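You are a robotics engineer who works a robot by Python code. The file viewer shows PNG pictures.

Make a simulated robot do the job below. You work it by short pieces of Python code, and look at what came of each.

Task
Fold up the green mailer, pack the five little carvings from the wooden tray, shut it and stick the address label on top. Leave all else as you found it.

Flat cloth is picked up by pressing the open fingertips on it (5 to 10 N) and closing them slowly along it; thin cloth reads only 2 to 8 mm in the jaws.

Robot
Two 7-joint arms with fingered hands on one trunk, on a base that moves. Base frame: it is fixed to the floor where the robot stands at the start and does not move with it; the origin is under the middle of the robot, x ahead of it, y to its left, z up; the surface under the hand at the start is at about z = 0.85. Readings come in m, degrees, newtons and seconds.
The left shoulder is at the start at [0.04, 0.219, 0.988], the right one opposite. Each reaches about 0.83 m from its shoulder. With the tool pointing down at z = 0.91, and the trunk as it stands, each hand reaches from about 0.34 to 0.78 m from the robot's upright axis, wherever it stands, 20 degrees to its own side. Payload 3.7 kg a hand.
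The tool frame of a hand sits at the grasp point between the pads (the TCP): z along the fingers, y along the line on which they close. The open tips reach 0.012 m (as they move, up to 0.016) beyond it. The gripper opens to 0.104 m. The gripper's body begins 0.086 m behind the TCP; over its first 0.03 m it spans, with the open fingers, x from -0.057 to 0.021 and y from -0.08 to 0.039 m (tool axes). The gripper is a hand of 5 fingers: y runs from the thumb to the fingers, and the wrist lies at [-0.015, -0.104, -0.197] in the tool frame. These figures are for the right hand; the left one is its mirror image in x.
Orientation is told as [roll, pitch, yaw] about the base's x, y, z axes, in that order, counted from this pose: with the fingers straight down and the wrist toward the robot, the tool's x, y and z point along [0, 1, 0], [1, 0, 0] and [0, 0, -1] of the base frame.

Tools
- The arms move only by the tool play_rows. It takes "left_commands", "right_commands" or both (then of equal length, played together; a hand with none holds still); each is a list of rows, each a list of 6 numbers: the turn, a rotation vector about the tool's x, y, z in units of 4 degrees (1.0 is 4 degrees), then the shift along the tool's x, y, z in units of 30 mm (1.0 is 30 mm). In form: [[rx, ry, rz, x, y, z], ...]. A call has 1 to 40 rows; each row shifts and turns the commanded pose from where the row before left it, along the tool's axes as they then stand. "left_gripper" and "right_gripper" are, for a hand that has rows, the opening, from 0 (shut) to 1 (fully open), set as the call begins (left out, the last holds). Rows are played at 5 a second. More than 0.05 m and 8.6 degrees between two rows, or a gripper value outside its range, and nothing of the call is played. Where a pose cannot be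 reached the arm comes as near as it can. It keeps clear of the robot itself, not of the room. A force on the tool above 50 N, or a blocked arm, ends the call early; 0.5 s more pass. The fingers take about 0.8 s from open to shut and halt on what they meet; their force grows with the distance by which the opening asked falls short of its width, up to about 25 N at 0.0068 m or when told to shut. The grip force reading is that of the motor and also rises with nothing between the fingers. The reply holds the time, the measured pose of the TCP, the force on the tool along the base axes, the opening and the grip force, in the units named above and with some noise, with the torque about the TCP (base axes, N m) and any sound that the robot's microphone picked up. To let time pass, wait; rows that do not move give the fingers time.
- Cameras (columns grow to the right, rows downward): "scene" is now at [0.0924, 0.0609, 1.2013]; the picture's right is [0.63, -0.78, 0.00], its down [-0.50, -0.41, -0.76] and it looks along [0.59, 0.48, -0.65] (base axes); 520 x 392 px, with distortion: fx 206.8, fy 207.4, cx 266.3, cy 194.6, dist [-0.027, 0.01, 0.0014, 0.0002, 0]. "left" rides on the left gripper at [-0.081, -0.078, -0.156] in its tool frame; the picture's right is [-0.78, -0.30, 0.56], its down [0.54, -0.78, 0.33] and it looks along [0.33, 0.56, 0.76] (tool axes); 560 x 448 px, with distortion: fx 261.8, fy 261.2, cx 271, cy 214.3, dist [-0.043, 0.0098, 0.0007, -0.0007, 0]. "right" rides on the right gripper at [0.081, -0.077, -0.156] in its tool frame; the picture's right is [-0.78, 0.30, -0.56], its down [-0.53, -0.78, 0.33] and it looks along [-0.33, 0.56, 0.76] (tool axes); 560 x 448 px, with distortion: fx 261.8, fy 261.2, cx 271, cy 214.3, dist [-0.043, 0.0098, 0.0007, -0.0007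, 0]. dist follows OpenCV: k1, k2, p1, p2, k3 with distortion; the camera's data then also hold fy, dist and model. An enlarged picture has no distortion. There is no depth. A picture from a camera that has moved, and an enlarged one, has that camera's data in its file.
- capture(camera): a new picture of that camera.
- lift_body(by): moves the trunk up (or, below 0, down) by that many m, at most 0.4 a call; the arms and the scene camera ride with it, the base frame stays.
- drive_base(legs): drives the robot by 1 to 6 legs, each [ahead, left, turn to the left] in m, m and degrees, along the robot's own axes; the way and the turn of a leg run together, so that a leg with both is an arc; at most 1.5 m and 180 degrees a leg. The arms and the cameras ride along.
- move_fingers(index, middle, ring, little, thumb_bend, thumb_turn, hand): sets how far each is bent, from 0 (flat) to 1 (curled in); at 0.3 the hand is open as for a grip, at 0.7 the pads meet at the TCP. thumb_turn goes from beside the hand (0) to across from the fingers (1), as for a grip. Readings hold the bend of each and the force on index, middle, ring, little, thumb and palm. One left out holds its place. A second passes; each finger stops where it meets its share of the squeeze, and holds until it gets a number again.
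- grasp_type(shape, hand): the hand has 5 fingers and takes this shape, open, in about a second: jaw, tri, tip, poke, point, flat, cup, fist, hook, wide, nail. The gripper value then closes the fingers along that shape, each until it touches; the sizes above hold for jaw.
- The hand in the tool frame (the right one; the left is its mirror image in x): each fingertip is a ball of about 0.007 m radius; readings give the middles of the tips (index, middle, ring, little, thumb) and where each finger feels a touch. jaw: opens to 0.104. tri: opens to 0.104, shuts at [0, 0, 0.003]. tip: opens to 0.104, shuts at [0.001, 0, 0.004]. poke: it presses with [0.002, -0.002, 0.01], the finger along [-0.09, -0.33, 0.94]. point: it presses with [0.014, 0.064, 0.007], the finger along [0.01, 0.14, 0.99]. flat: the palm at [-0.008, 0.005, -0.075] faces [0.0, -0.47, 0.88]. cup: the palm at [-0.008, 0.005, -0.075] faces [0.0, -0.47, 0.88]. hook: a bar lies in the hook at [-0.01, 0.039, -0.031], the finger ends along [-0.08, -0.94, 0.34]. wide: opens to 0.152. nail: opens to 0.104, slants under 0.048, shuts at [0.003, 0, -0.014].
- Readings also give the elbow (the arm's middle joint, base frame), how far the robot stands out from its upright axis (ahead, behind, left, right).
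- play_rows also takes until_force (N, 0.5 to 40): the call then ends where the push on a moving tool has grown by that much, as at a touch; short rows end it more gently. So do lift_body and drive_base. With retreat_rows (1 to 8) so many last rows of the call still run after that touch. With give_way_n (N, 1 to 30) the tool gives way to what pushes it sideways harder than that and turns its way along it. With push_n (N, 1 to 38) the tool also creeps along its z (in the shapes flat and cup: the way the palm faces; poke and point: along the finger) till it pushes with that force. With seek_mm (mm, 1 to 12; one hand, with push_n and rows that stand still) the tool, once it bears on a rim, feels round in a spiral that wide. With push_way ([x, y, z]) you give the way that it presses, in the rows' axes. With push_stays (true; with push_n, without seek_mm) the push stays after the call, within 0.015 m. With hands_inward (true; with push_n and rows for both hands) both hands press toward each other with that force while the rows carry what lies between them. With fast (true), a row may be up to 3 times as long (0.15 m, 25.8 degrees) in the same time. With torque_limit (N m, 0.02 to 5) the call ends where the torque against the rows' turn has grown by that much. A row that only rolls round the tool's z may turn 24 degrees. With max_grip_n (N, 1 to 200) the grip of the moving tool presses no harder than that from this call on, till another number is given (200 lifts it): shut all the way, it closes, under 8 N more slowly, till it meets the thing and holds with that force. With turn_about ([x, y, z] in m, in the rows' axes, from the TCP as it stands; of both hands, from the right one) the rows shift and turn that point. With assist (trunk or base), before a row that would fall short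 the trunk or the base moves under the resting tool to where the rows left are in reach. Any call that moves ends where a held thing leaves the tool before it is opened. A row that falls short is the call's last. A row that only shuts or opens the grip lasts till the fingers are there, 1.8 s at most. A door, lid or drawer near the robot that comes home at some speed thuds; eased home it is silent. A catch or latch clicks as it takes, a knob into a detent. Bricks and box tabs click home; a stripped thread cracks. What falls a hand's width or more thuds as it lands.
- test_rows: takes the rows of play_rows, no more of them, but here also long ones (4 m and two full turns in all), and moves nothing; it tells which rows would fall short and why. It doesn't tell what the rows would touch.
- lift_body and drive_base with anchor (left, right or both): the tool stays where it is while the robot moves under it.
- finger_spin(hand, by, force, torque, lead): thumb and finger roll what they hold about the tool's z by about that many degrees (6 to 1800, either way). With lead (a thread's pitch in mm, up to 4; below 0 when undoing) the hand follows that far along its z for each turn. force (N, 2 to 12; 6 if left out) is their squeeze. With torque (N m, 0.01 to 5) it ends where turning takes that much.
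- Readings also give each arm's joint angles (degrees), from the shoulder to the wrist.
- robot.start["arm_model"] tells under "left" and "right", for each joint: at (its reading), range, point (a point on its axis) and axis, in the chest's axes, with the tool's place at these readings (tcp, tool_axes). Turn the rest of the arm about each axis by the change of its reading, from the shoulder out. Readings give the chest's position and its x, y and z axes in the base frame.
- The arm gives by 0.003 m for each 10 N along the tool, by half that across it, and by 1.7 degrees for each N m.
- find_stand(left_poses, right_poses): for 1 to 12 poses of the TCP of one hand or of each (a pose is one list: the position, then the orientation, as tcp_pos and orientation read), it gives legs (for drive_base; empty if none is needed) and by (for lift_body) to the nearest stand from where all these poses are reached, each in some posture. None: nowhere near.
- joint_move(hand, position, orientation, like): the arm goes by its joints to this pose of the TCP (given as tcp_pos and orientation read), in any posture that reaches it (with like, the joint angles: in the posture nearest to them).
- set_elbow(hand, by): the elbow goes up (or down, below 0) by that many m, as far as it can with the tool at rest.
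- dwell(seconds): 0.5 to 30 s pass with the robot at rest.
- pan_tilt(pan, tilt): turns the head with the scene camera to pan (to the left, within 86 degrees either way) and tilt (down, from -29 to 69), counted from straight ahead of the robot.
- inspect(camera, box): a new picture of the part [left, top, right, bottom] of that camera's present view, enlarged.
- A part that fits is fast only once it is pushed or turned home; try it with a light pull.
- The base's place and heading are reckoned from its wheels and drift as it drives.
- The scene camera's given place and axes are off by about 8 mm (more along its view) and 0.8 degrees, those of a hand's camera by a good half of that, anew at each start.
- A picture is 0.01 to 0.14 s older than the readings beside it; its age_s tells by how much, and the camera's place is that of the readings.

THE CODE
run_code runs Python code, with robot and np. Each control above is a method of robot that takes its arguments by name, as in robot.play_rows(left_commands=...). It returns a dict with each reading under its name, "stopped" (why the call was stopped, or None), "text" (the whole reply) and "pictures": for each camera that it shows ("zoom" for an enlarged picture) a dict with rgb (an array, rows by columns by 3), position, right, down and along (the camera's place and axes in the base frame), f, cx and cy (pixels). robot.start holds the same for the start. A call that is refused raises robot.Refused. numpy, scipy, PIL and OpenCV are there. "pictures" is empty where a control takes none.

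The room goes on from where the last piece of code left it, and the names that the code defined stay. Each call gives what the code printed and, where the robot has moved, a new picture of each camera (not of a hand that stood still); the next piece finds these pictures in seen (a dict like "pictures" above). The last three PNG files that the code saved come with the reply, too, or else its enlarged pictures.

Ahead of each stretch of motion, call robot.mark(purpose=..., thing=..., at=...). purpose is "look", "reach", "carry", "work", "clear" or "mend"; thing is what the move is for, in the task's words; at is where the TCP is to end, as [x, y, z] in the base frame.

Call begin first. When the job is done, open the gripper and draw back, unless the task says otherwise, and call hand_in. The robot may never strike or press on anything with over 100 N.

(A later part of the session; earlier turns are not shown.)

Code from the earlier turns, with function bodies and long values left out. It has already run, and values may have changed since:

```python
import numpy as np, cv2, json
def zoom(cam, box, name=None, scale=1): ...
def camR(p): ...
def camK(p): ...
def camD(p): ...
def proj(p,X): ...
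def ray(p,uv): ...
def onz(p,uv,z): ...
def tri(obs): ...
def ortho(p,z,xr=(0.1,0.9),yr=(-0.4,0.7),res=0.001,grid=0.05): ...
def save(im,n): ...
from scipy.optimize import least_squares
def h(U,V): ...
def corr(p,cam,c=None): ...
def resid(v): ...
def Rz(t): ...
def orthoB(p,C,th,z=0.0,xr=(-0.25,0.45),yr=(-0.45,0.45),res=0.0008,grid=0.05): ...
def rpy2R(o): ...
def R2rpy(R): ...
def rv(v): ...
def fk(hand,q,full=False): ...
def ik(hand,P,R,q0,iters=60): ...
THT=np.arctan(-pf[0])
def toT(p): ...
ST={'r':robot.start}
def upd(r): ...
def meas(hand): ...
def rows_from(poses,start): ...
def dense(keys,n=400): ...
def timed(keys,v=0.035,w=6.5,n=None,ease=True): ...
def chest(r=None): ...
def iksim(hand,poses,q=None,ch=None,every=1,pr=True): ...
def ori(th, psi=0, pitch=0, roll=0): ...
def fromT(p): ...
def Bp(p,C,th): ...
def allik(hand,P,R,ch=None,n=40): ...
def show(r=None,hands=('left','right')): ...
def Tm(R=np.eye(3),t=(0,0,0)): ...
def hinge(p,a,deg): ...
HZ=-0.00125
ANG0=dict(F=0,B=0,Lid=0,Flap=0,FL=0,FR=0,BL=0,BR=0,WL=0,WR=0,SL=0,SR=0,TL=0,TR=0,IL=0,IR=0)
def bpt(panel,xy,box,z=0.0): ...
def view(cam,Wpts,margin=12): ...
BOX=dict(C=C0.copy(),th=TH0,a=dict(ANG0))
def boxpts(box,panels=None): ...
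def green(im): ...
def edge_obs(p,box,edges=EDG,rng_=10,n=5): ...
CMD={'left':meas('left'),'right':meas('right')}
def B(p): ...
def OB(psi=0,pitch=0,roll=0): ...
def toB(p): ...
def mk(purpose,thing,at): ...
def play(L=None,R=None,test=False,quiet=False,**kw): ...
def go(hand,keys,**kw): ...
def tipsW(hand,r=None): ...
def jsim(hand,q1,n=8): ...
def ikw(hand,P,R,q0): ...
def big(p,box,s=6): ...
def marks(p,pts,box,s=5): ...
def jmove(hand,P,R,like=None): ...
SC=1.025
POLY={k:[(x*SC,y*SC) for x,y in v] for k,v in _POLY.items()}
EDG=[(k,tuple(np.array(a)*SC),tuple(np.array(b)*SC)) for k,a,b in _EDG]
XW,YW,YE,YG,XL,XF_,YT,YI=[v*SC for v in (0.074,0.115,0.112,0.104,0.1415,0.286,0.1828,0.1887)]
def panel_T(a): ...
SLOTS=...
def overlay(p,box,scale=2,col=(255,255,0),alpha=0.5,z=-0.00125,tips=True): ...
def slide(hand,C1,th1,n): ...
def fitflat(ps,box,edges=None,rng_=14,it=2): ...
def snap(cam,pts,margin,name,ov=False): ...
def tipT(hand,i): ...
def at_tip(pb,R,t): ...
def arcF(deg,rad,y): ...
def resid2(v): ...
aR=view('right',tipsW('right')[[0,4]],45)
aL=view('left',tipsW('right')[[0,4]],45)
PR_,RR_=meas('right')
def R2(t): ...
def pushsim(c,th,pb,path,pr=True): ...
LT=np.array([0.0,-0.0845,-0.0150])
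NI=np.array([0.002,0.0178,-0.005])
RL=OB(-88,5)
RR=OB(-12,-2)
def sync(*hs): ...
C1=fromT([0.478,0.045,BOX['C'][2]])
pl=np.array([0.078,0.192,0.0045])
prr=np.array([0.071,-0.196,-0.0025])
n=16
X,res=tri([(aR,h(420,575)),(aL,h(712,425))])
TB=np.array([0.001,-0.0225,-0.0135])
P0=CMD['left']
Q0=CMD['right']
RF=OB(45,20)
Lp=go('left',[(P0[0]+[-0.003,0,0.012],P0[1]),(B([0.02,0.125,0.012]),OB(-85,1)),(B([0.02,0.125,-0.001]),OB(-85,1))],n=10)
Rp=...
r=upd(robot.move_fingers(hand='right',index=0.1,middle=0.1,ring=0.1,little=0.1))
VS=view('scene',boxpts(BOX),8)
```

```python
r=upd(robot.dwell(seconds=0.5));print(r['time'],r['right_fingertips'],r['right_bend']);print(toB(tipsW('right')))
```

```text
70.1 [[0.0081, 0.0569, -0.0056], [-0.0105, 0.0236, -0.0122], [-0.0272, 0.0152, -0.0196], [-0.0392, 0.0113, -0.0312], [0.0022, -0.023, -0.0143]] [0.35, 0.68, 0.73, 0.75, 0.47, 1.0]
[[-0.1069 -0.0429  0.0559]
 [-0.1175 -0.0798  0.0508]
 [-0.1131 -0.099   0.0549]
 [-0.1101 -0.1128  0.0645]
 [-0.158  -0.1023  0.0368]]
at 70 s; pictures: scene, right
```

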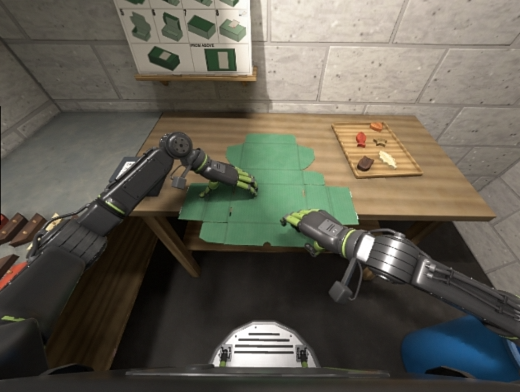

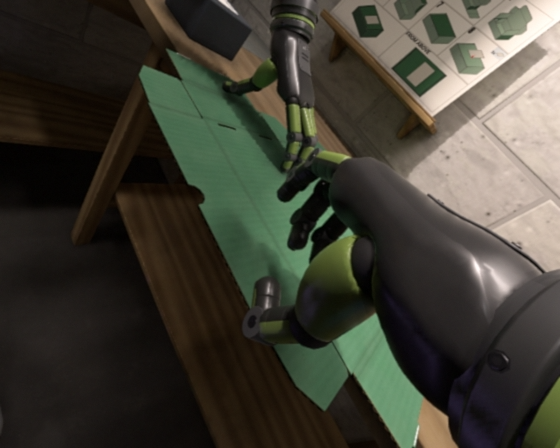

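```python
r=upd(robot.dwell(seconds=2.2));print(r['time'],r['right_fingertips'],r['right_bend'])
TB=np.array([0.0,-0.0228,-0.012])
def ballF(deg,rad,y,off=0.0092):
    a=np.radians(deg);u=np.array([-np.cos(a),0,np.sin(a)]);nrm=np.array([-np.sin(a),0,-np.cos(a)])
    return np.array([-XW,y,HZ])+rad*u+off*nrm
if max(r['right_bend'][:4])<0.45:
    sync('right')
    RF=OB(45,22)
    keys=[at_tip([-0.164,-0.092,0.012],RF,TB),at_tip([-0.160,-0.09,-0.012],RF,TB),at_tip([-0.146,-0.09,-0.018],RF,TB),at_tip(ballF(-4,0.059,-0.09),RF,TB)]
    Rp=go('right',keys,v=0.012)+[at_tip(ballF(a,0.059,-0.09),RF,TB) for a in (1,7,14,22,30,37,42,45)]
    play(R=Rp,test=True)
    mk('work','front wall of the mailer',Rp[-1][0])
    r=play(R=Rp+[Rp[-1]]*2);print(r.get('right_touch'),r['right_fingertips'])
    BOX['a']=dict(ANG0,F=45)
    VS=view('scene',boxpts(BOX),8);save(overlay(VS,BOX),'v1.png')
```

```text
72.3 [[0.0098, 0.085, -0.0124], [-0.0114, 0.0746, -0.0031], [-0.0291, 0.0651, -0.0072], [-0.0451, 0.0507, -0.0217], [0.0017, -0.0248, -0.0147]] [0.11, 0.21, 0.27, 0.39, 0.45, 1.0]
  sync right cmd-meas [ 0.0005  0.0021 -0.0005]
TEST 16 rows: every row is in reach
right fingertips at the last pose, as now bent (base frame): [[0.328, 0.109, 0.926], [0.342, 0.093, 0.913], [0.351, 0.074, 0.913], [0.354, 0.05, 0.922], [0.278, 0.02, 0.887]]
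  right off target 0.0011 m 0.6 deg
t 76.4 stopped: None
  right tcp [0.2943, 0.042, 0.8829] ori [0.4, -22.3, 56.8] F [-2.5, -2.2, -1.5] w 0.097 fing [0.1, 0.0, 0.0, 0.0, 4.0, 0.0] q [22.3, 53.1, -48.4, 136.0, 27.0, -46.1, 29.2]
  >> right joints allow a turn about the tool's z of: [100.0, -290.0]
[None, None, None, None, [0.0009, -0.0229, -0.0195]] [[0.0098, 0.085, -0.0124], [-0.0109, 0.0921, -0.0062], [-0.0312, 0.0856, -0.0129], [-0.0492, 0.0709, -0.03], [0.0024, -0.0273, -0.0143]]
at 76 s; pictures: scene, right, left, v1.png
```

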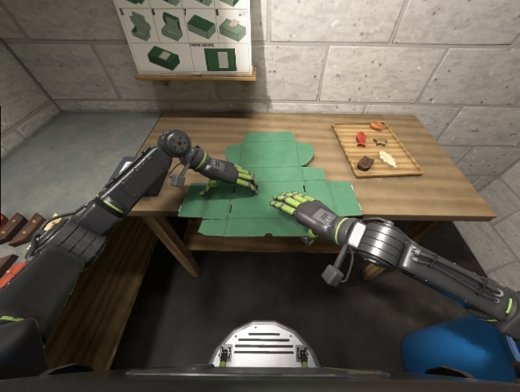

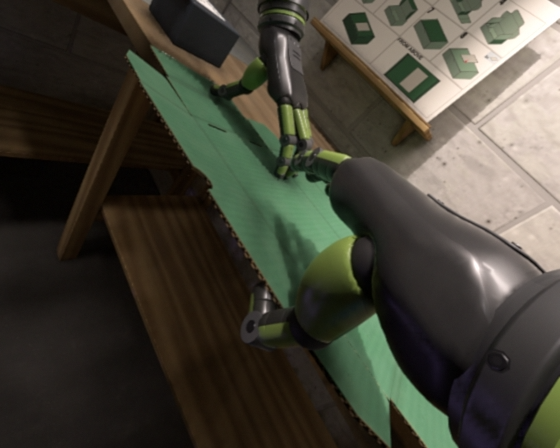

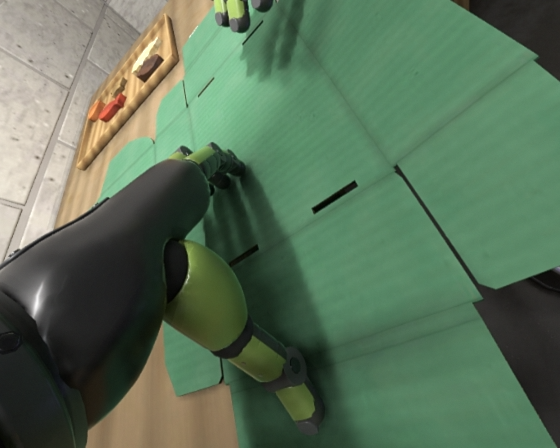

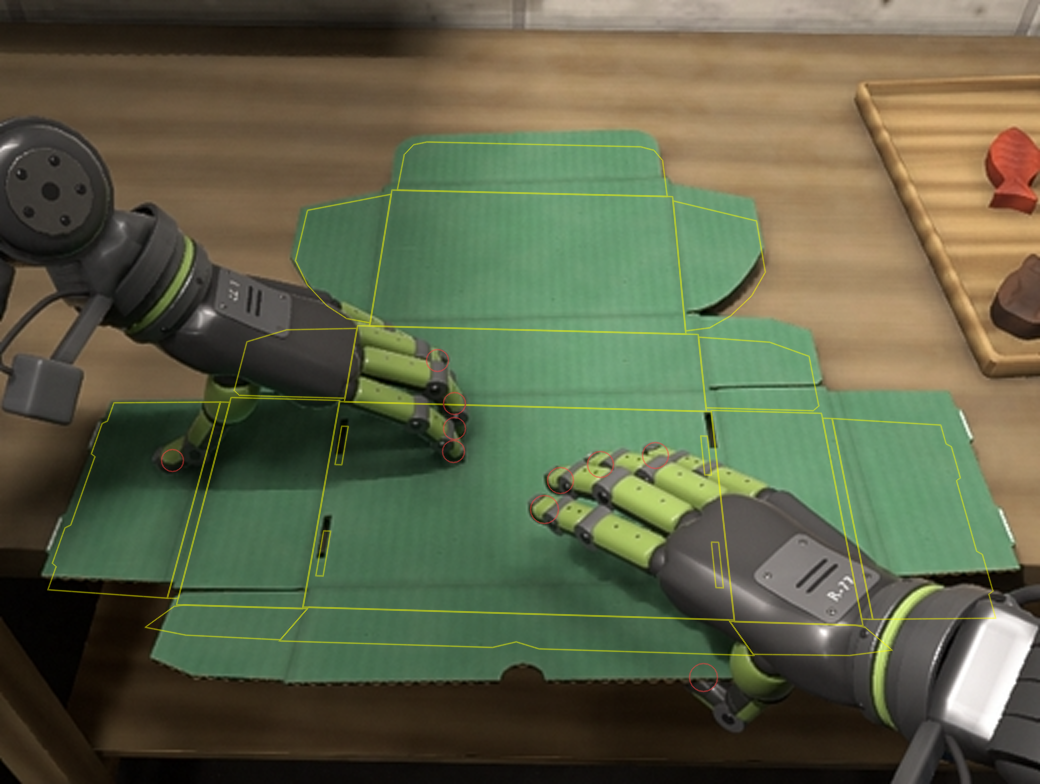

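```python
print(ST['r']['left_force'],ST['r']['left_finger forces'],ST['r'].get('left_touch'),ST['r']['right_ft_torque'])
def raw2(a,n): save(cv2.resize(a['rgb'],None,fx=2,fy=2,interpolation=cv2.INTER_CUBIC),n)
VR=view('right',boxpts(BOX,['F','FL','FR','SL','IL']),8);VL=view('left',boxpts(BOX,['base','F','FL','SL']),8)
raw2(VS,'v0.png');raw2(VR,'v1.png');raw2(VL,'v2.png')
```

```text
[2.5, 0.3, 9.2] [0.1, 5.6, 0.0, 0.0, 3.2, 0.0] [None, [0.0081, 0.0876, -0.0063], None, None, [0.0003, -0.0837, -0.0093]] [0.05, -0.04, -0.06]
at 76 s; pictures: v0.png, v1.png, v2.png
```

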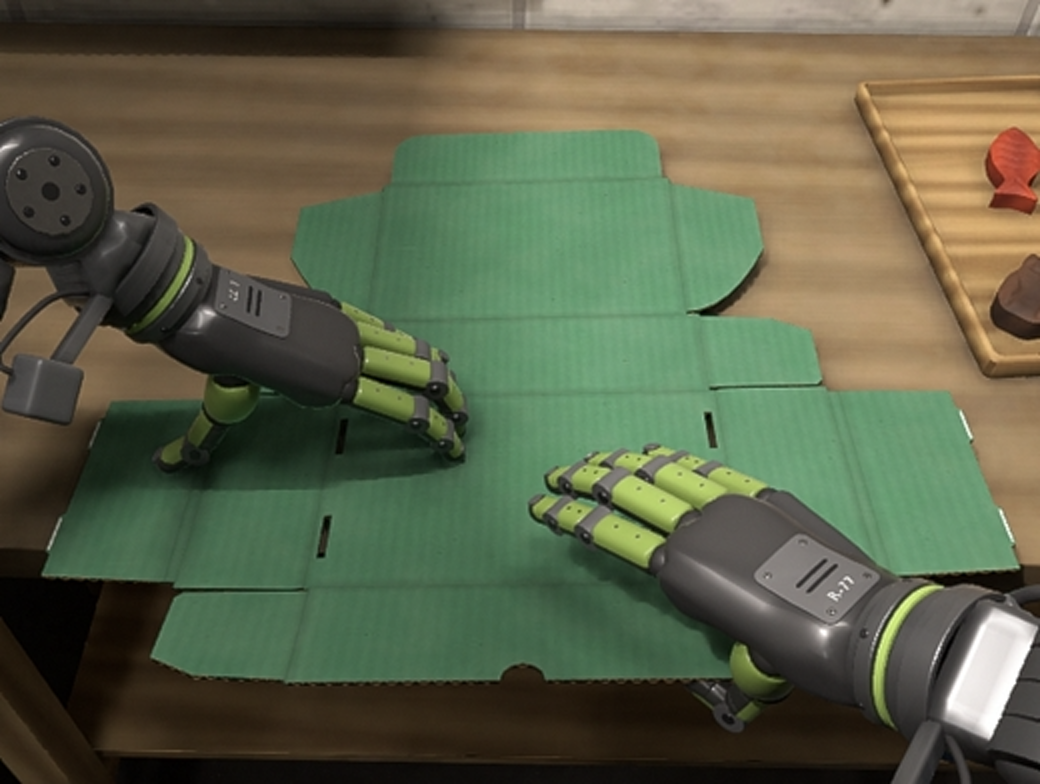

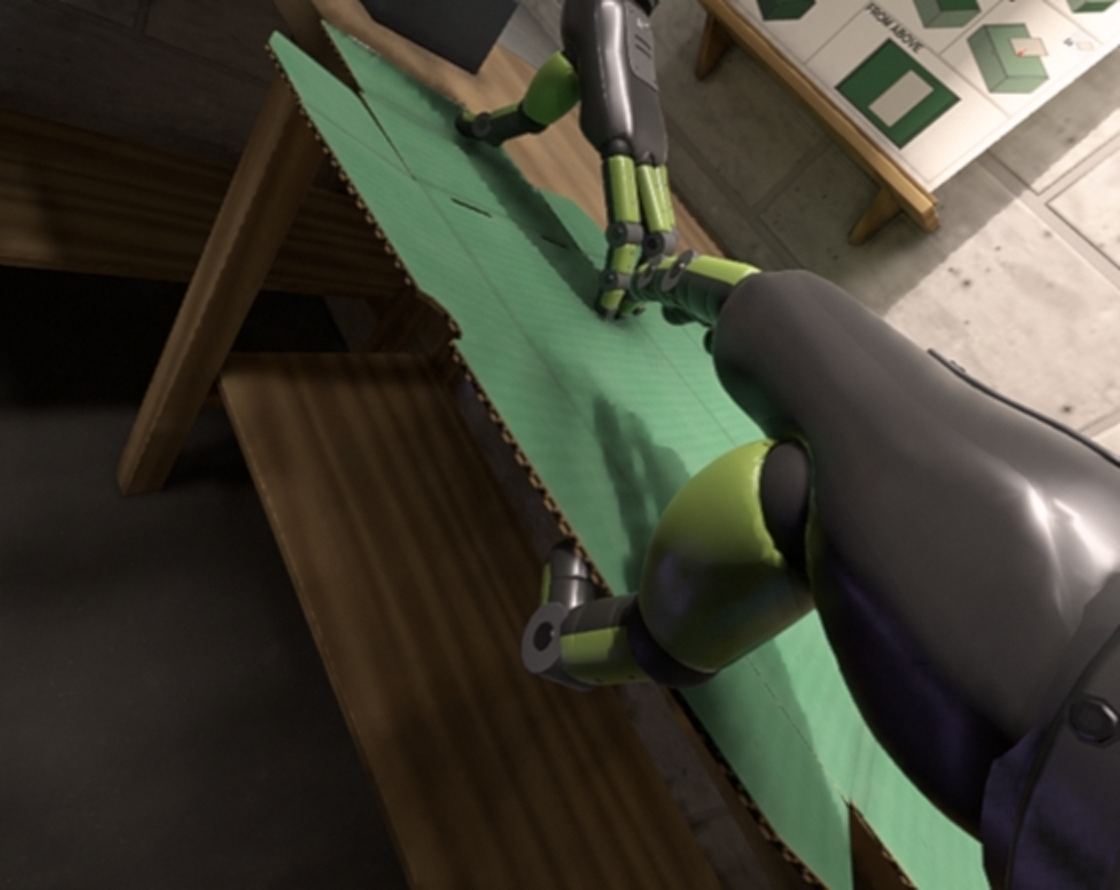

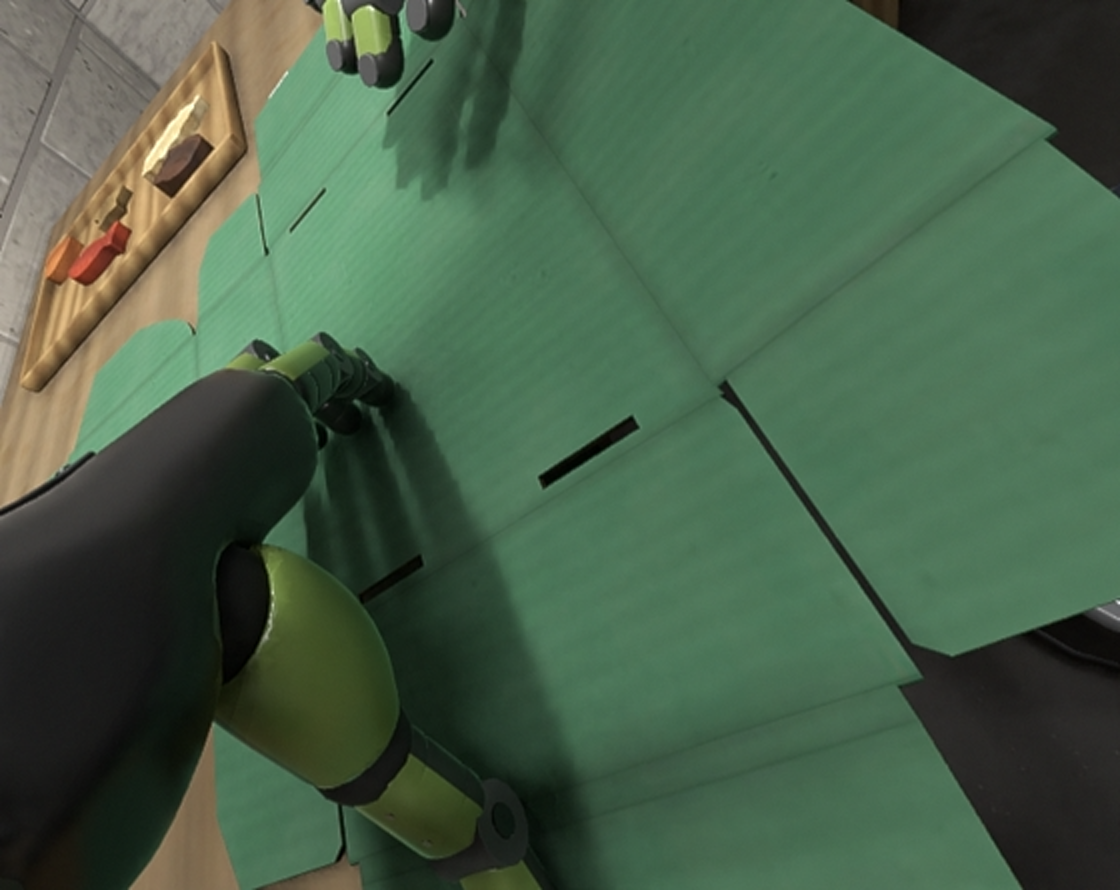

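```python
def boxR(box): return Rz(box['th'])@rv(np.array([0,1,0.])*np.radians(box.get('pit',0)))@rv(np.array([1,0,0.])*np.radians(box.get('rol',0)))
def bpt(panel,xy,box,z=0.0,T=None):
    T=(T or panel_T(box['a']))[panel];return box['C']+boxR(box)@(T@np.array([xy[0],xy[1],z,1]))[:3]
def overlay(p,box,scale=2,col=(255,255,0),alpha=0.5,z=-0.00125,tips=True):
    im=cv2.resize(p['rgb'],None,fx=scale,fy=scale,interpolation=cv2.INTER_CUBIC);ov=im.copy();T=panel_T(box['a'])
    for k,v in list(POLY.items())+SLOTS:
        v=np.array(v);v=np.vstack([np.linspace(v[i],v[(i+1)%len(v)],6)[:-1] for i in range(len(v))])
        W=(np.c_[v,np.full(len(v),z),np.ones(len(v))]@T[k].T)[:,:3]@boxR(box).T+box['C']
        if ((W-p['position'])@p['along']).min()<0.01: continue
        uv=(proj(p,W)+0.5)*scale-0.5
        if np.abs(uv).max()>2e4: continue
        cv2.polylines(ov,[np.round(uv*16).astype(np.int32)],True,col,1,cv2.LINE_AA,4)
    if tips:
        for hd in('left','right'):
            for w in tipsW(hd):
                d=(w-p['position'])@p['along']
                if d>0.02:
                    u=(proj(p,w)[0]+.5)*scale-.5
                    if np.abs(u).max()<5000: cv2.circle(ov,(int(u[0]),int(u[1])),int(0.007*p['f']*scale/d),(255,60,60),1,cv2.LINE_AA)
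    return cv2.addWeighted(im,1-alpha,ov,alpha,0)
FEAT={'notchL':('F',(-.141,.011)),'notchR':('F',(-.141,-.011))}
for s,n in((1,'L'),(-1,'R')):
    FEAT.update({'slotF'+n:('base',(-.039,s*.109)),'slotB'+n:('base',(.039,s*.109)),'baseF'+n:('base',(-.075,s*.114)),'baseB'+n:('base',(.075,s*.114)),
      'Ftop'+n:('F',(-.141,s*.112)),'Btop'+n:('B',(.1415,s*.112)),
      'earF1'+n:('F'+n,(-.136,s*.158)),'earF2'+n:('F'+n,(-.124,s*.182)),'earF3'+n:('F'+n,(-.078,s*.181)),
      'earB1'+n:('B'+n,(.136,s*.158)),'earB2'+n:('B'+n,(.124,s*.182)),'earB3'+n:('B'+n,(.078,s*.181)),
      'SF'+n:('S'+n,(-.075,s*.1828)),'SB'+n:('S'+n,(.075,s*.1828)),'IF'+n:('I'+n,(-.068,s*.2543)),'IB'+n:('I'+n,(.068,s*.2543)),
      'tabF'+n:('I'+n,(-.039,s*.256)),'tabB'+n:('I'+n,(.039,s*.256)),
      'W1'+n:('W'+n,(.26,s*.163)),'W2'+n:('W'+n,(.2045,s*.163)),'lidtop'+n:('Lid',(.286,s*.102)),'lidbot'+n:('Lid',(.143,s*.104)),
      'flap'+n:('Flap',(.343,s*.093))})
FEAT={k:(p,(xy[0]*SC,xy[1]*SC)) for k,(p,xy) in FEAT.items()}
def fitpts(box,obs,free,prior=None,z=-0.001,pr=True):
    # obs: list of (picture, {feature:(U,V) in the 2x picture}); free: names among x,y,z,th,pit,rol and crease names
    def mkb(v):
        b=dict(box,C=box['C'].copy(),a=dict(box['a']))
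        for n,x in zip(free,v):
            if n in('x','y','z'): b['C']['xyz'.index(n)]+=x*0.001
            elif n=='th': b['th']+=np.radians(x)
            elif n in('pit','rol'): b[n]=box.get(n,0)+x
            else:
                for m in n.split('+'): b['a'][m]=box['a'][m]+x
        return b
    def f(v):
        b=mkb(v);T=panel_T(b['a']);r=[]
        for p,d in obs:
            for k,uv in d.items(): r+=list(proj(p,bpt(*FEAT[k],b,z,T))[0]-np.array(h(*uv)))
        r+=[x/(prior or {}).get(n,60) for n,x in zip(free,v)]
        return np.array(r)
    s=least_squares(f,np.zeros(len(free)),loss='soft_l1',f_scale=2);b=mkb(s.x)
    if pr:
        print('C T',toT(b['C']),'th %.1f pit %.1f rol %.1f'%(np.degrees(b['th']),b.get('pit',0),b.get('rol',0)),{k:round(float(v),1) for k,v in b['a'].items() if abs(v)>0.01})
        e=np.abs(s.fun[:-len(free)]);print(' px res med %.1f max %.1f'%(np.median(e),e.max()))
    return b
obs=[(VS,{'slotBL':(342,437),'slotFL':(324,537),'slotBR':(711,430),'notchL':(500,680),'notchR':(543,681),'FtopL':(284,682),'earF1L':(194,676),'earF2L':(151,657),'IFL':(43,575),'IBL':(109,402),'IBR':(948,393),'IFR':(1020,567),'W1R':(754,198),'W2R':(763,249),'W1L':(302,208),'W2L':(291,257),'earB2R':(812,329),'earB3R':(821,381),'lidtopL':(390,186),'lidtopR':(667,179),'baseFL':(310,588)}),
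(VL,{'slotFL':(589,452),'slotFR':(410,87),'slotBR':(308,210),'baseFL':(722,388),'FtopL':(1055,131),'SFL':(921,679)}),
(VR,{'slotFL':(471,207),'notchR':(452,341),'notchL':(419,292),'earF2L':(275,32),'IFL':(324,21),'baseFL':(414,177)})]
bb=fitpts(BOX,obs,['x','y','z','th','pit','rol','F','B','Lid','SL','SR'],prior=dict(SR=3))
P,R=meas('right');c=P+R@np.array(ST['r']['right_touch'][4]);hp=bpt('base',(-XW,-0.09),bb,HZ);F=-np.array(ST['r']['right_force'])
print('contact',toB(c),'crease',toB(hp),'F',F@Rz(BOX['th']),'moment',np.cross(c-hp,F)@boxR(bb))
print(toB(tipsW('left')),ST['r']['left_tcp_pos'])
save(overlay(VS,bb),'v0.png')
```

```text
C T [0.4096 0.0415 0.8663] th 12.6 pit 5.5 rol -2.6 {'F': 9.3, 'B': 6.2, 'Lid': -1.6, 'SL': 2.2, 'SR': -0.1}
 px res med 0.5 max 3.2
contact [-0.1277 -0.0915  0.0411] crease [-0.069  -0.0932  0.0251] F [2.8916 1.6518 1.5   ] moment [-0.0117  0.1391 -0.0973]
[[0.0237 0.0411 0.0153]
 [0.0417 0.0414 0.015 ]
 [0.0576 0.0425 0.0194]
 [0.0749 0.053  0.0392]
 [0.0125 0.2063 0.0133]] [0.3807, 0.2583, 0.8511]
at 76 s; pictures: v0.png
```

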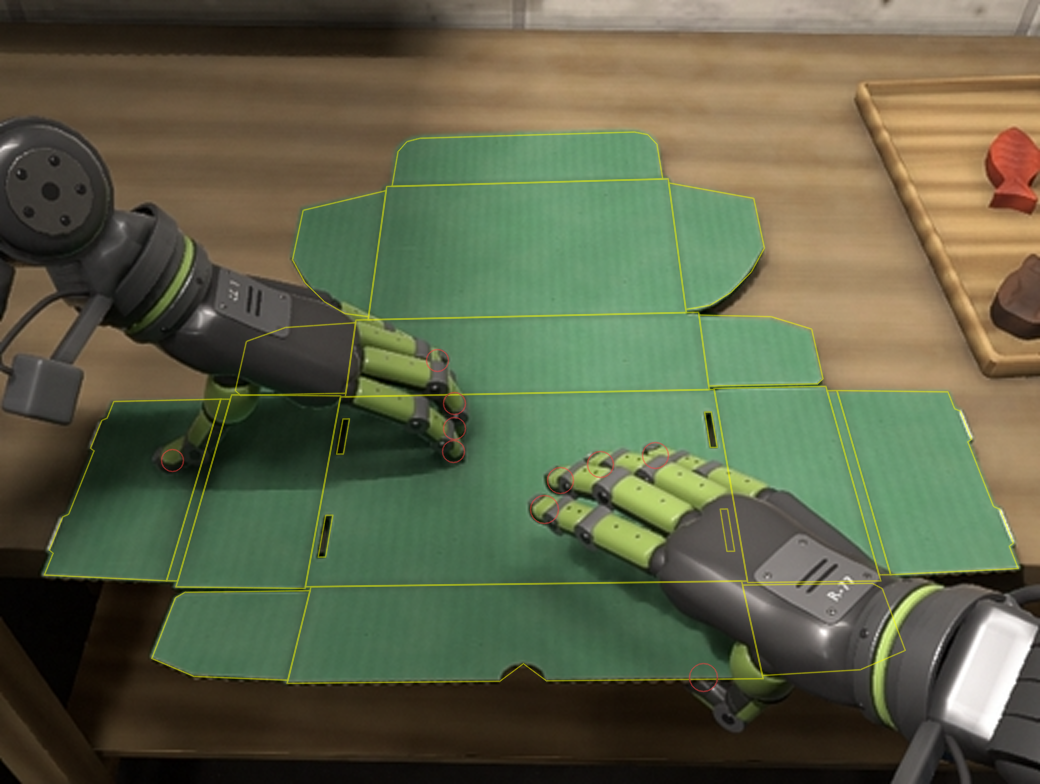

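```python
BOX['a']=dict(ANG0)
sync('right');RF=OB(33,35)
mk('mend','front wall of the mailer',at_tip(ballF(-6,0.056,-0.085),RF,TB)[0])
Rp=go('right',[at_tip([-0.134,-0.09,0.012],OB(41,26),TB),at_tip([-0.136,-0.087,-0.012],OB(36,32),TB),at_tip(ballF(-7,0.056,-0.085),RF,TB)],v=0.012)
play(R=Rp,test=True)
r=play(R=Rp)
VS=view('scene',boxpts(BOX),8);fitflat([VS],BOX,[e for e in EDG if e[0][0]!='F'or e[0]=='Flap']);save(overlay(VS,BOX),'v1.png')
sync('left');P0=CMD['left']
Lp=go('left',[(meas('left')[0]+[0,0,0.016],P0[1]),(B([0.005,0.085,0.03]),OB(-88,0)),(B([-0.003,0.06,0.022]),OB(-90,0))],v=0.014,ease=False)
play(L=Lp[:2],quiet=True)
play(L=Lp[2:]+[Lp[-1]],left_gripper=0.56)
print(ST['r']['left_fingertips']);print(toB(tipsW('left')))
```

```text
TEST 6 rows: every row is in reach
right fingertips at the last pose, as now bent (base frame): [[0.33, 0.092, 0.896], [0.351, 0.084, 0.895], [0.359, 0.064, 0.897], [0.356, 0.035, 0.902], [0.269, 0.022, 0.833]]
  right off target 0.0013 m 0.2 deg
t 78.1 stopped: None
  right tcp [0.2919, 0.0427, 0.8384] ori [0.0, -34.8, 44.7] F [-0.2, 0.3, 0.2] w 0.0944 fing [0.0, 0.1, 0.1, 0.0, 0.0, 0.1] q [-5.3, 42.0, -38.6, 131.7, -11.7, -33.2, 41.5]
  >> right joints allow a turn about the tool's z of: [60.0, -90.0]
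fit [57] T [0.4049 0.0437 0.8512] heading 11.67 res 0.25
  sync left cmd-meas [ 0.0002  0.0005 -0.0046]
  left off target 0.0024 m 0.5 deg
t 81.4 stopped: None
  left tcp [0.3707, 0.1942, 0.8729] ori [-0.1, 0.3, -78.0] F [-0.4, -0.4, 0.5] w 0.0849 fing [0.0, 0.1, 0.1, 0.0, 0.0, 0.0] q [54.0, 24.6, -50.4, 84.4, 81.0, -80.5, -46.6]
  >> left joints allow a turn about the tool's z of: [130.0, -120.0]
[[-0.006, 0.0501, 0.0044], [0.0115, 0.0499, 0.0038], [0.0266, 0.0512, 0.0004], [0.0431, 0.0521, -0.0161], [-0.0003, -0.0508, 0.0028]]
[[-0.0071  0.0116  0.017 ]
 [ 0.0104  0.0119  0.0176]
 [ 0.0255  0.0107  0.021 ]
 [ 0.042   0.0098  0.0375]
 [-0.002   0.1125  0.0192]]
at 81 s; pictures: scene, right, left, v1.png
```

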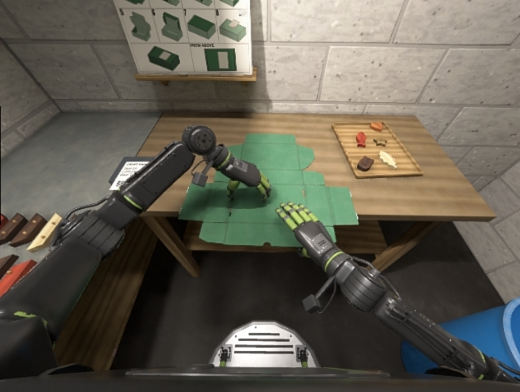

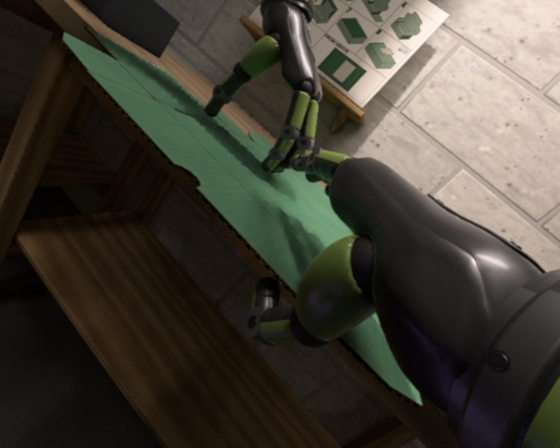

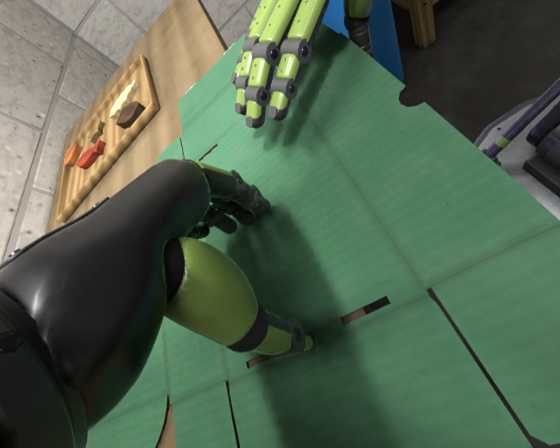

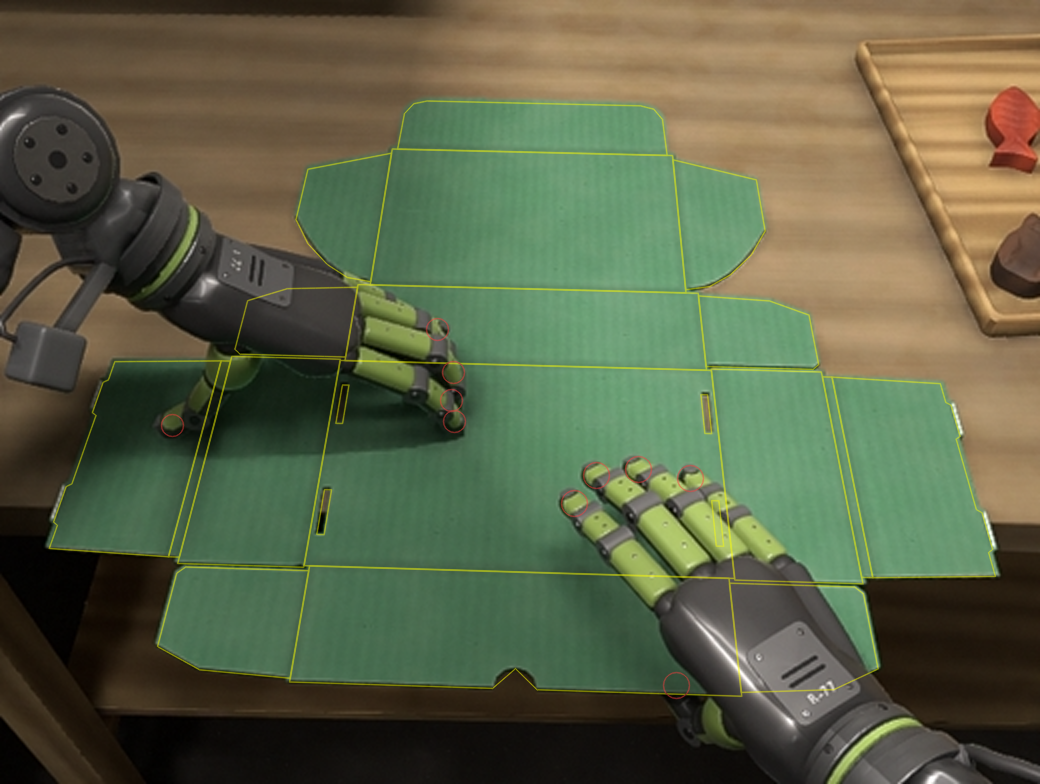

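```python
sync()
Lp=go('left',[(B([-0.003,0.06,0.013]),OB(-90,-1))],v=0.005,ease=False)
r=play(L=Lp+[Lp[-1]]*5,push_n=18,push_stays=True);print(r.get('left_touch'))
Rp=[at_tip(ballF(a,0.056,-0.085),RF,TB) for a in (-3,2,8,15,22,29,36,42,46)]
mk('work','front wall of the mailer',Rp[-1][0])
r=play(R=Rp+[Rp[-1]]*2);print(r.get('right_touch'),r['left_force'],r['left_tcp_pos'])
BOX['a']=dict(ANG0,F=46)
VS=view('scene',boxpts(BOX),8);save(overlay(VS,BOX),'v1.png')
VL=view('left',boxpts(BOX,['base','F','FL','SL']),8);save(overlay(VL,BOX),'v2.png')
def moment(hand,i,hp,axis):
    P,R=meas(hand);tc=ST['r'].get(hand+'_touch')
    if not tc or tc[i] is None: print('no touch');return
    c=P+R@np.array(tc[i]);F=-np.array(ST['r'][hand+'_force'])
    print('contact',toB(c),'F',F@Rz(BOX['th']),'moment %.3f'%(np.cross(c-B(hp),F)@(Rz(BOX['th'])@np.array(axis,float))))
moment('right',4,[-XW,0,HZ],[0,1,0])
```

```text
sync left cmd-meas [-0.0009 -0.0021  0.0003]
  left off target 0.0014 m 1.8 deg
t 83.3 stopped: None
  left tcp [0.3693, 0.1917, 0.8629] ori [0.6, -0.6, -78.8] F [-2.2, 1.4, 19.1] w 0.0838 fing [0.1, 17.0, 0.0, 0.0, 1.8, 0.0] q [53.0, 24.3, -50.4, 83.4, 81.0, -79.3, -49.0]
  >> left joints allow a turn about the tool's z of: [130.0, -130.0]
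[None, [0.0072, 0.0487, 0.0111], None, None, [-0.003, -0.0544, 0.0097]]
  right off target 0.0018 m 0.2 deg
t 85.7 stopped: None
  right tcp [0.2998, 0.0436, 0.8859] ori [-0.2, -35.1, 44.8] F [-1.3, -1.4, -6.5] w 0.0984 fing [0.0, 0.0, 0.0, 0.1, 5.0, 0.0] q [1.5, 44.3, -38.7, 137.9, -3.9, -41.6, 40.0]
  >> right joints allow a turn about the tool's z of: [70.0, -60.0]
[None, None, None, None, [-0.0004, -0.0232, -0.0161]] [-2.4, 4.7, 19.9] [0.3703, 0.1935, 0.8642]
contact [-0.1247 -0.0872  0.0345] F [1.5563 1.1082 6.5   ] moment 0.374
at 86 s; pictures: scene, right, left, v1.png, v2.png
```

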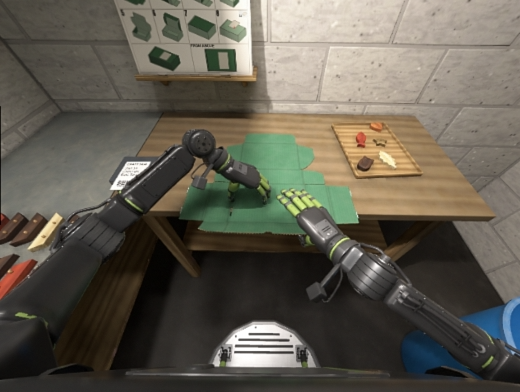

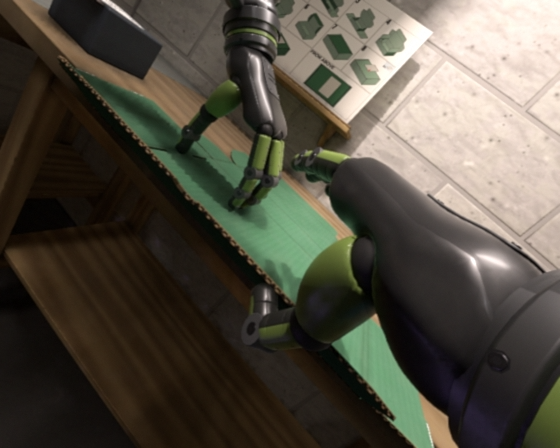

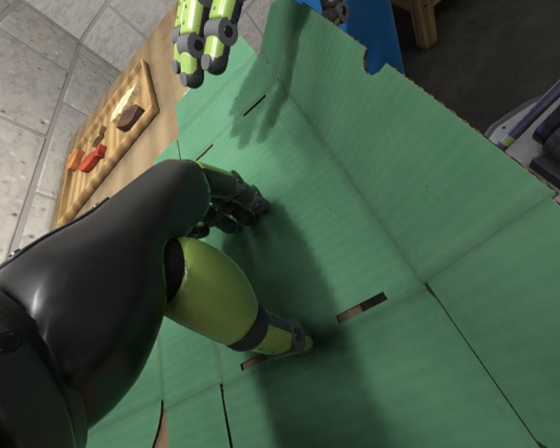

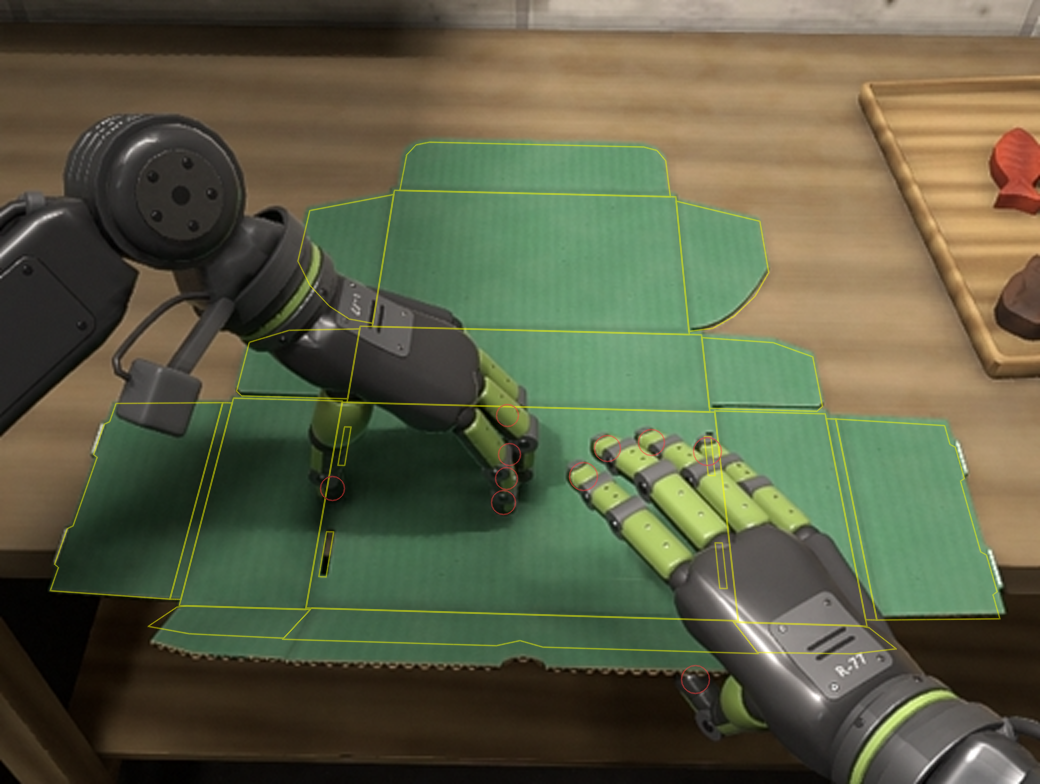

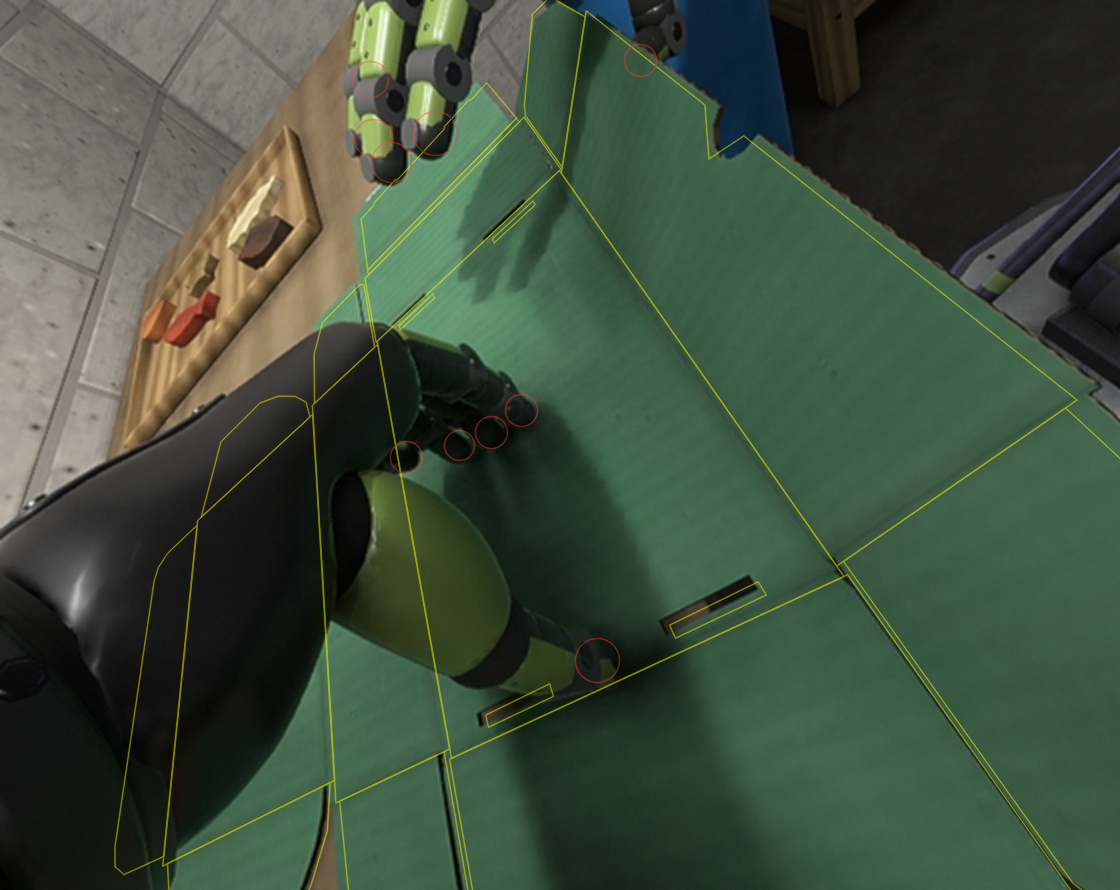

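```python
print(ST['r']['right_fingertips'],ST['r']['right_bend'])
sync('left')
r=play(L=[CMD['left']]*3,push_n=24,push_stays=True)
angs=np.array([50,56,63,70,77,84,91,97,102,105])
Rp=[]
for a in angs:
    t=(a-46)/(105-46)
    Rp.append(at_tip(ballF(a,0.056,-0.085+0.027*t),OB(33-11*t,35-3*t),TB))
play(R=Rp,test=True)
mk('work','front wall of the mailer',Rp[-1][0])
r=play(R=Rp+[Rp[-1]]*2);print(r.get('right_touch'),r['left_force'],r['left_tcp_pos'],r['right_fingertips'][4])
BOX['a']=dict(ANG0,F=100)
VS=view('scene',boxpts(BOX),8);save(overlay(VS,BOX),'v1.png')
VL=view('left',boxpts(BOX,['base','F','FL','SL']),8);save(overlay(VL,BOX),'v2.png')
moment('right',4,[-XW,0,HZ],[0,1,0])
```

```text
[[0.0098, 0.085, -0.0124], [-0.0109, 0.0921, -0.0062], [-0.0312, 0.0856, -0.0129], [-0.0483, 0.0704, -0.0298], [0.0019, -0.0285, -0.0141]] [0.1, 0.1, 0.1, 0.09, 0.4, 1.0]
  sync left cmd-meas [-0.0008 -0.0008 -0.0123]
  left off target 0.0108 m 0.2 deg
t 86.8 stopped: None
  left tcp [0.3693, 0.1922, 0.8627] ori [0.8, -0.7, -78.6] F [-2.7, 2.7, 23.3] w 0.0831 fing [0.1, 18.4, 0.0, 0.0, 5.1, 0.0] q [52.9, 24.3, -50.3, 83.3, 81.0, -79.1, -49.1]
  >> left joints allow a turn about the tool's z of: [120.0, -130.0]
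TEST 10 rows: every row is in reach
right fingertips at the last pose, as now bent (base frame): [[0.398, 0.121, 0.964], [0.417, 0.109, 0.963], [0.421, 0.088, 0.965], [0.413, 0.061, 0.971], [0.322, 0.062, 0.905]]
  right off target 0.0041 m 0.5 deg
t 89.7 stopped: None
  right tcp [0.3456, 0.0754, 0.9099] ori [0.3, -32.3, 33.8] F [-4.0, -2.3, 0.4] w 0.0974 fing [0.0, 0.1, 0.1, 0.1, 4.0, 0.1] q [13.1, 28.5, -40.9, 133.5, -5.9, -62.4, 37.8]
  >> right joints allow a turn about the tool's z of: [60.0, -310.0]
[None, None, None, None, [-0.0025, -0.0203, -0.0076]] [-0.9, 0.6, 23.5] [0.3703, 0.1906, 0.8645] [0.0009, -0.0269, -0.0148]
contact [-0.0687 -0.0599  0.0543] F [ 4.3825  1.4435 -0.4   ] moment 0.246
at 90 s; pictures: scene, right, v1.png, v2.png
```

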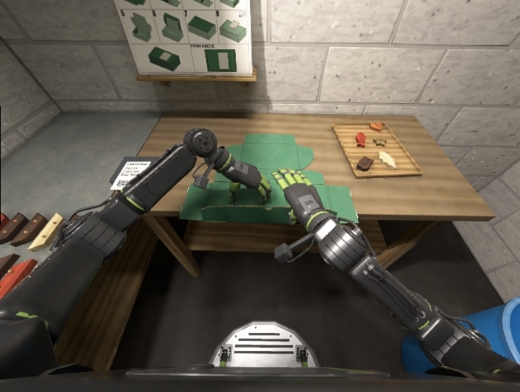

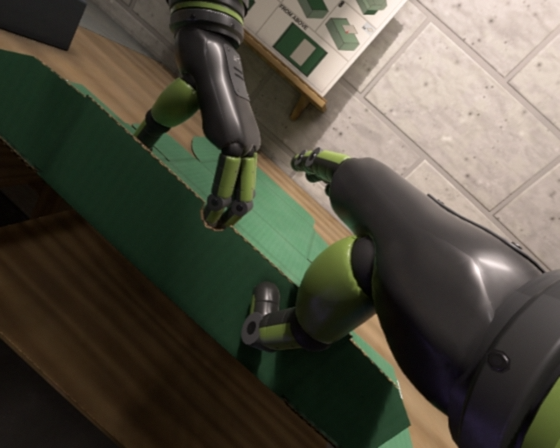

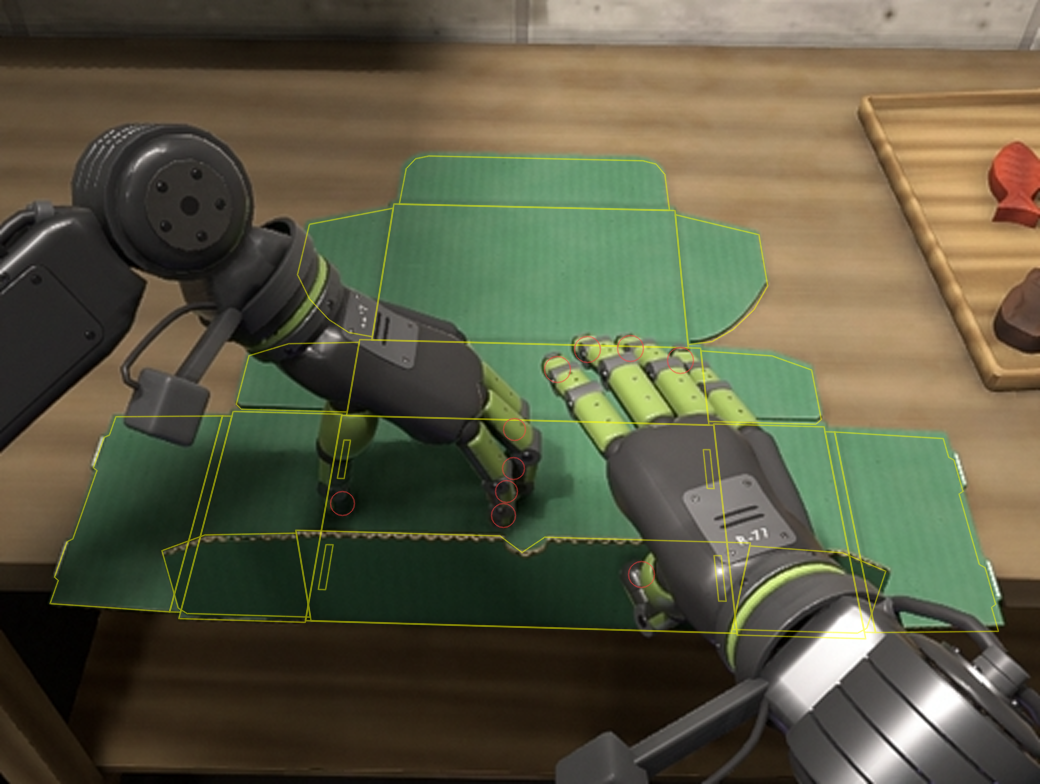

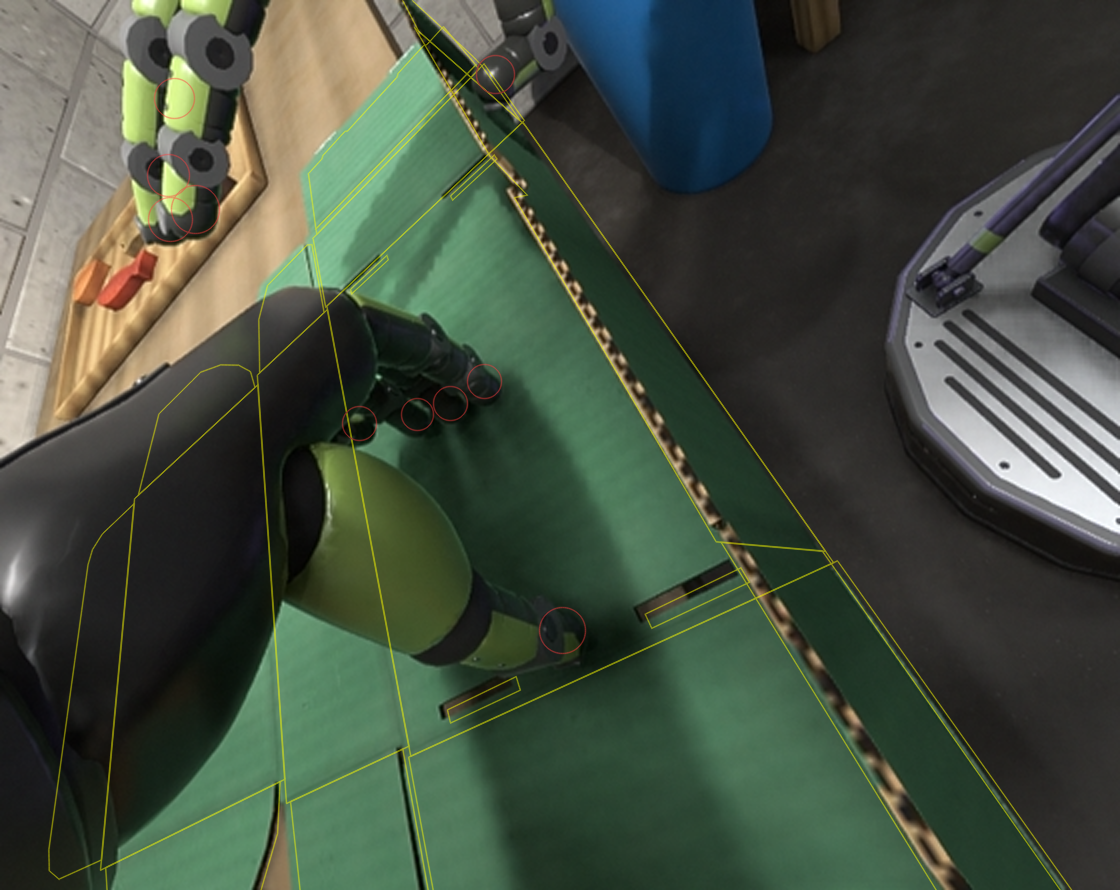

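```python
sync('right');RF=OB(22,32)
Rp=[at_tip(ballF(a,0.056,-0.058),RF,TB) for a in (110,116,119,119)]
r=play(R=Rp);moment('right',4,[-XW,0,HZ],[0,1,0])
VL1=view('left',boxpts(BOX,['base','F','FL','SL']),8);BOX['a']['F']=112;save(overlay(VL1,BOX),'v0.png')
Rp=[at_tip(ballF(a,0.056,-0.058-0.003*i),RF,TB) for i,a in enumerate((113,102,90,78,68,62))]
mk('clear','front wall of the mailer',Rp[-1][0])
r=play(R=Rp);print(r.get('right_touch'))
BOX['a']['F']=90
VS=view('scene',boxpts(BOX),8);save(overlay(VS,BOX),'v1.png')
VL=view('left',boxpts(BOX,['base','F','FL','SL']),8);save(overlay(VL,BOX),'v2.png')
```

```text
sync right cmd-meas [ 0.0034  0.0016 -0.0016]
  right off target 0.0040 m 0.3 deg
t 91.0 stopped: None
  right tcp [0.3591, 0.0796, 0.9079] ori [-0.1, -32.0, 33.4] F [-3.6, -1.9, 0.9] w 0.0973 fing [0.0, 0.1, 0.1, 0.1, 3.9, 0.1] q [14.8, 27.7, -40.7, 130.9, -4.8, -61.9, 37.2]
  >> right joints allow a turn about the tool's z of: [60.0, -310.0]
contact [-0.0558 -0.0568  0.0511] F [ 3.9099  1.1327 -0.9   ] moment 0.223
  right off target 0.0011 m 0.6 deg
t 93.4 stopped: None
  right tcp [0.3116, 0.0545, 0.8971] ori [-0.3, -31.6, 33.5] F [-0.6, 0.1, -1.2] w 0.0946 fing [0.0, 0.0, 0.1, 0.0, 0.5, 0.0] q [5.3, 32.2, -41.2, 138.9, -11.3, -61.4, 40.0]
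  >> right joints allow a turn about the tool's z of: [60.0, -310.0]
[None, None, None, None, [-0.0002, -0.0178, -0.0158]]
at 93 s; pictures: scene, right, v0.png, v1.png, v2.png
```

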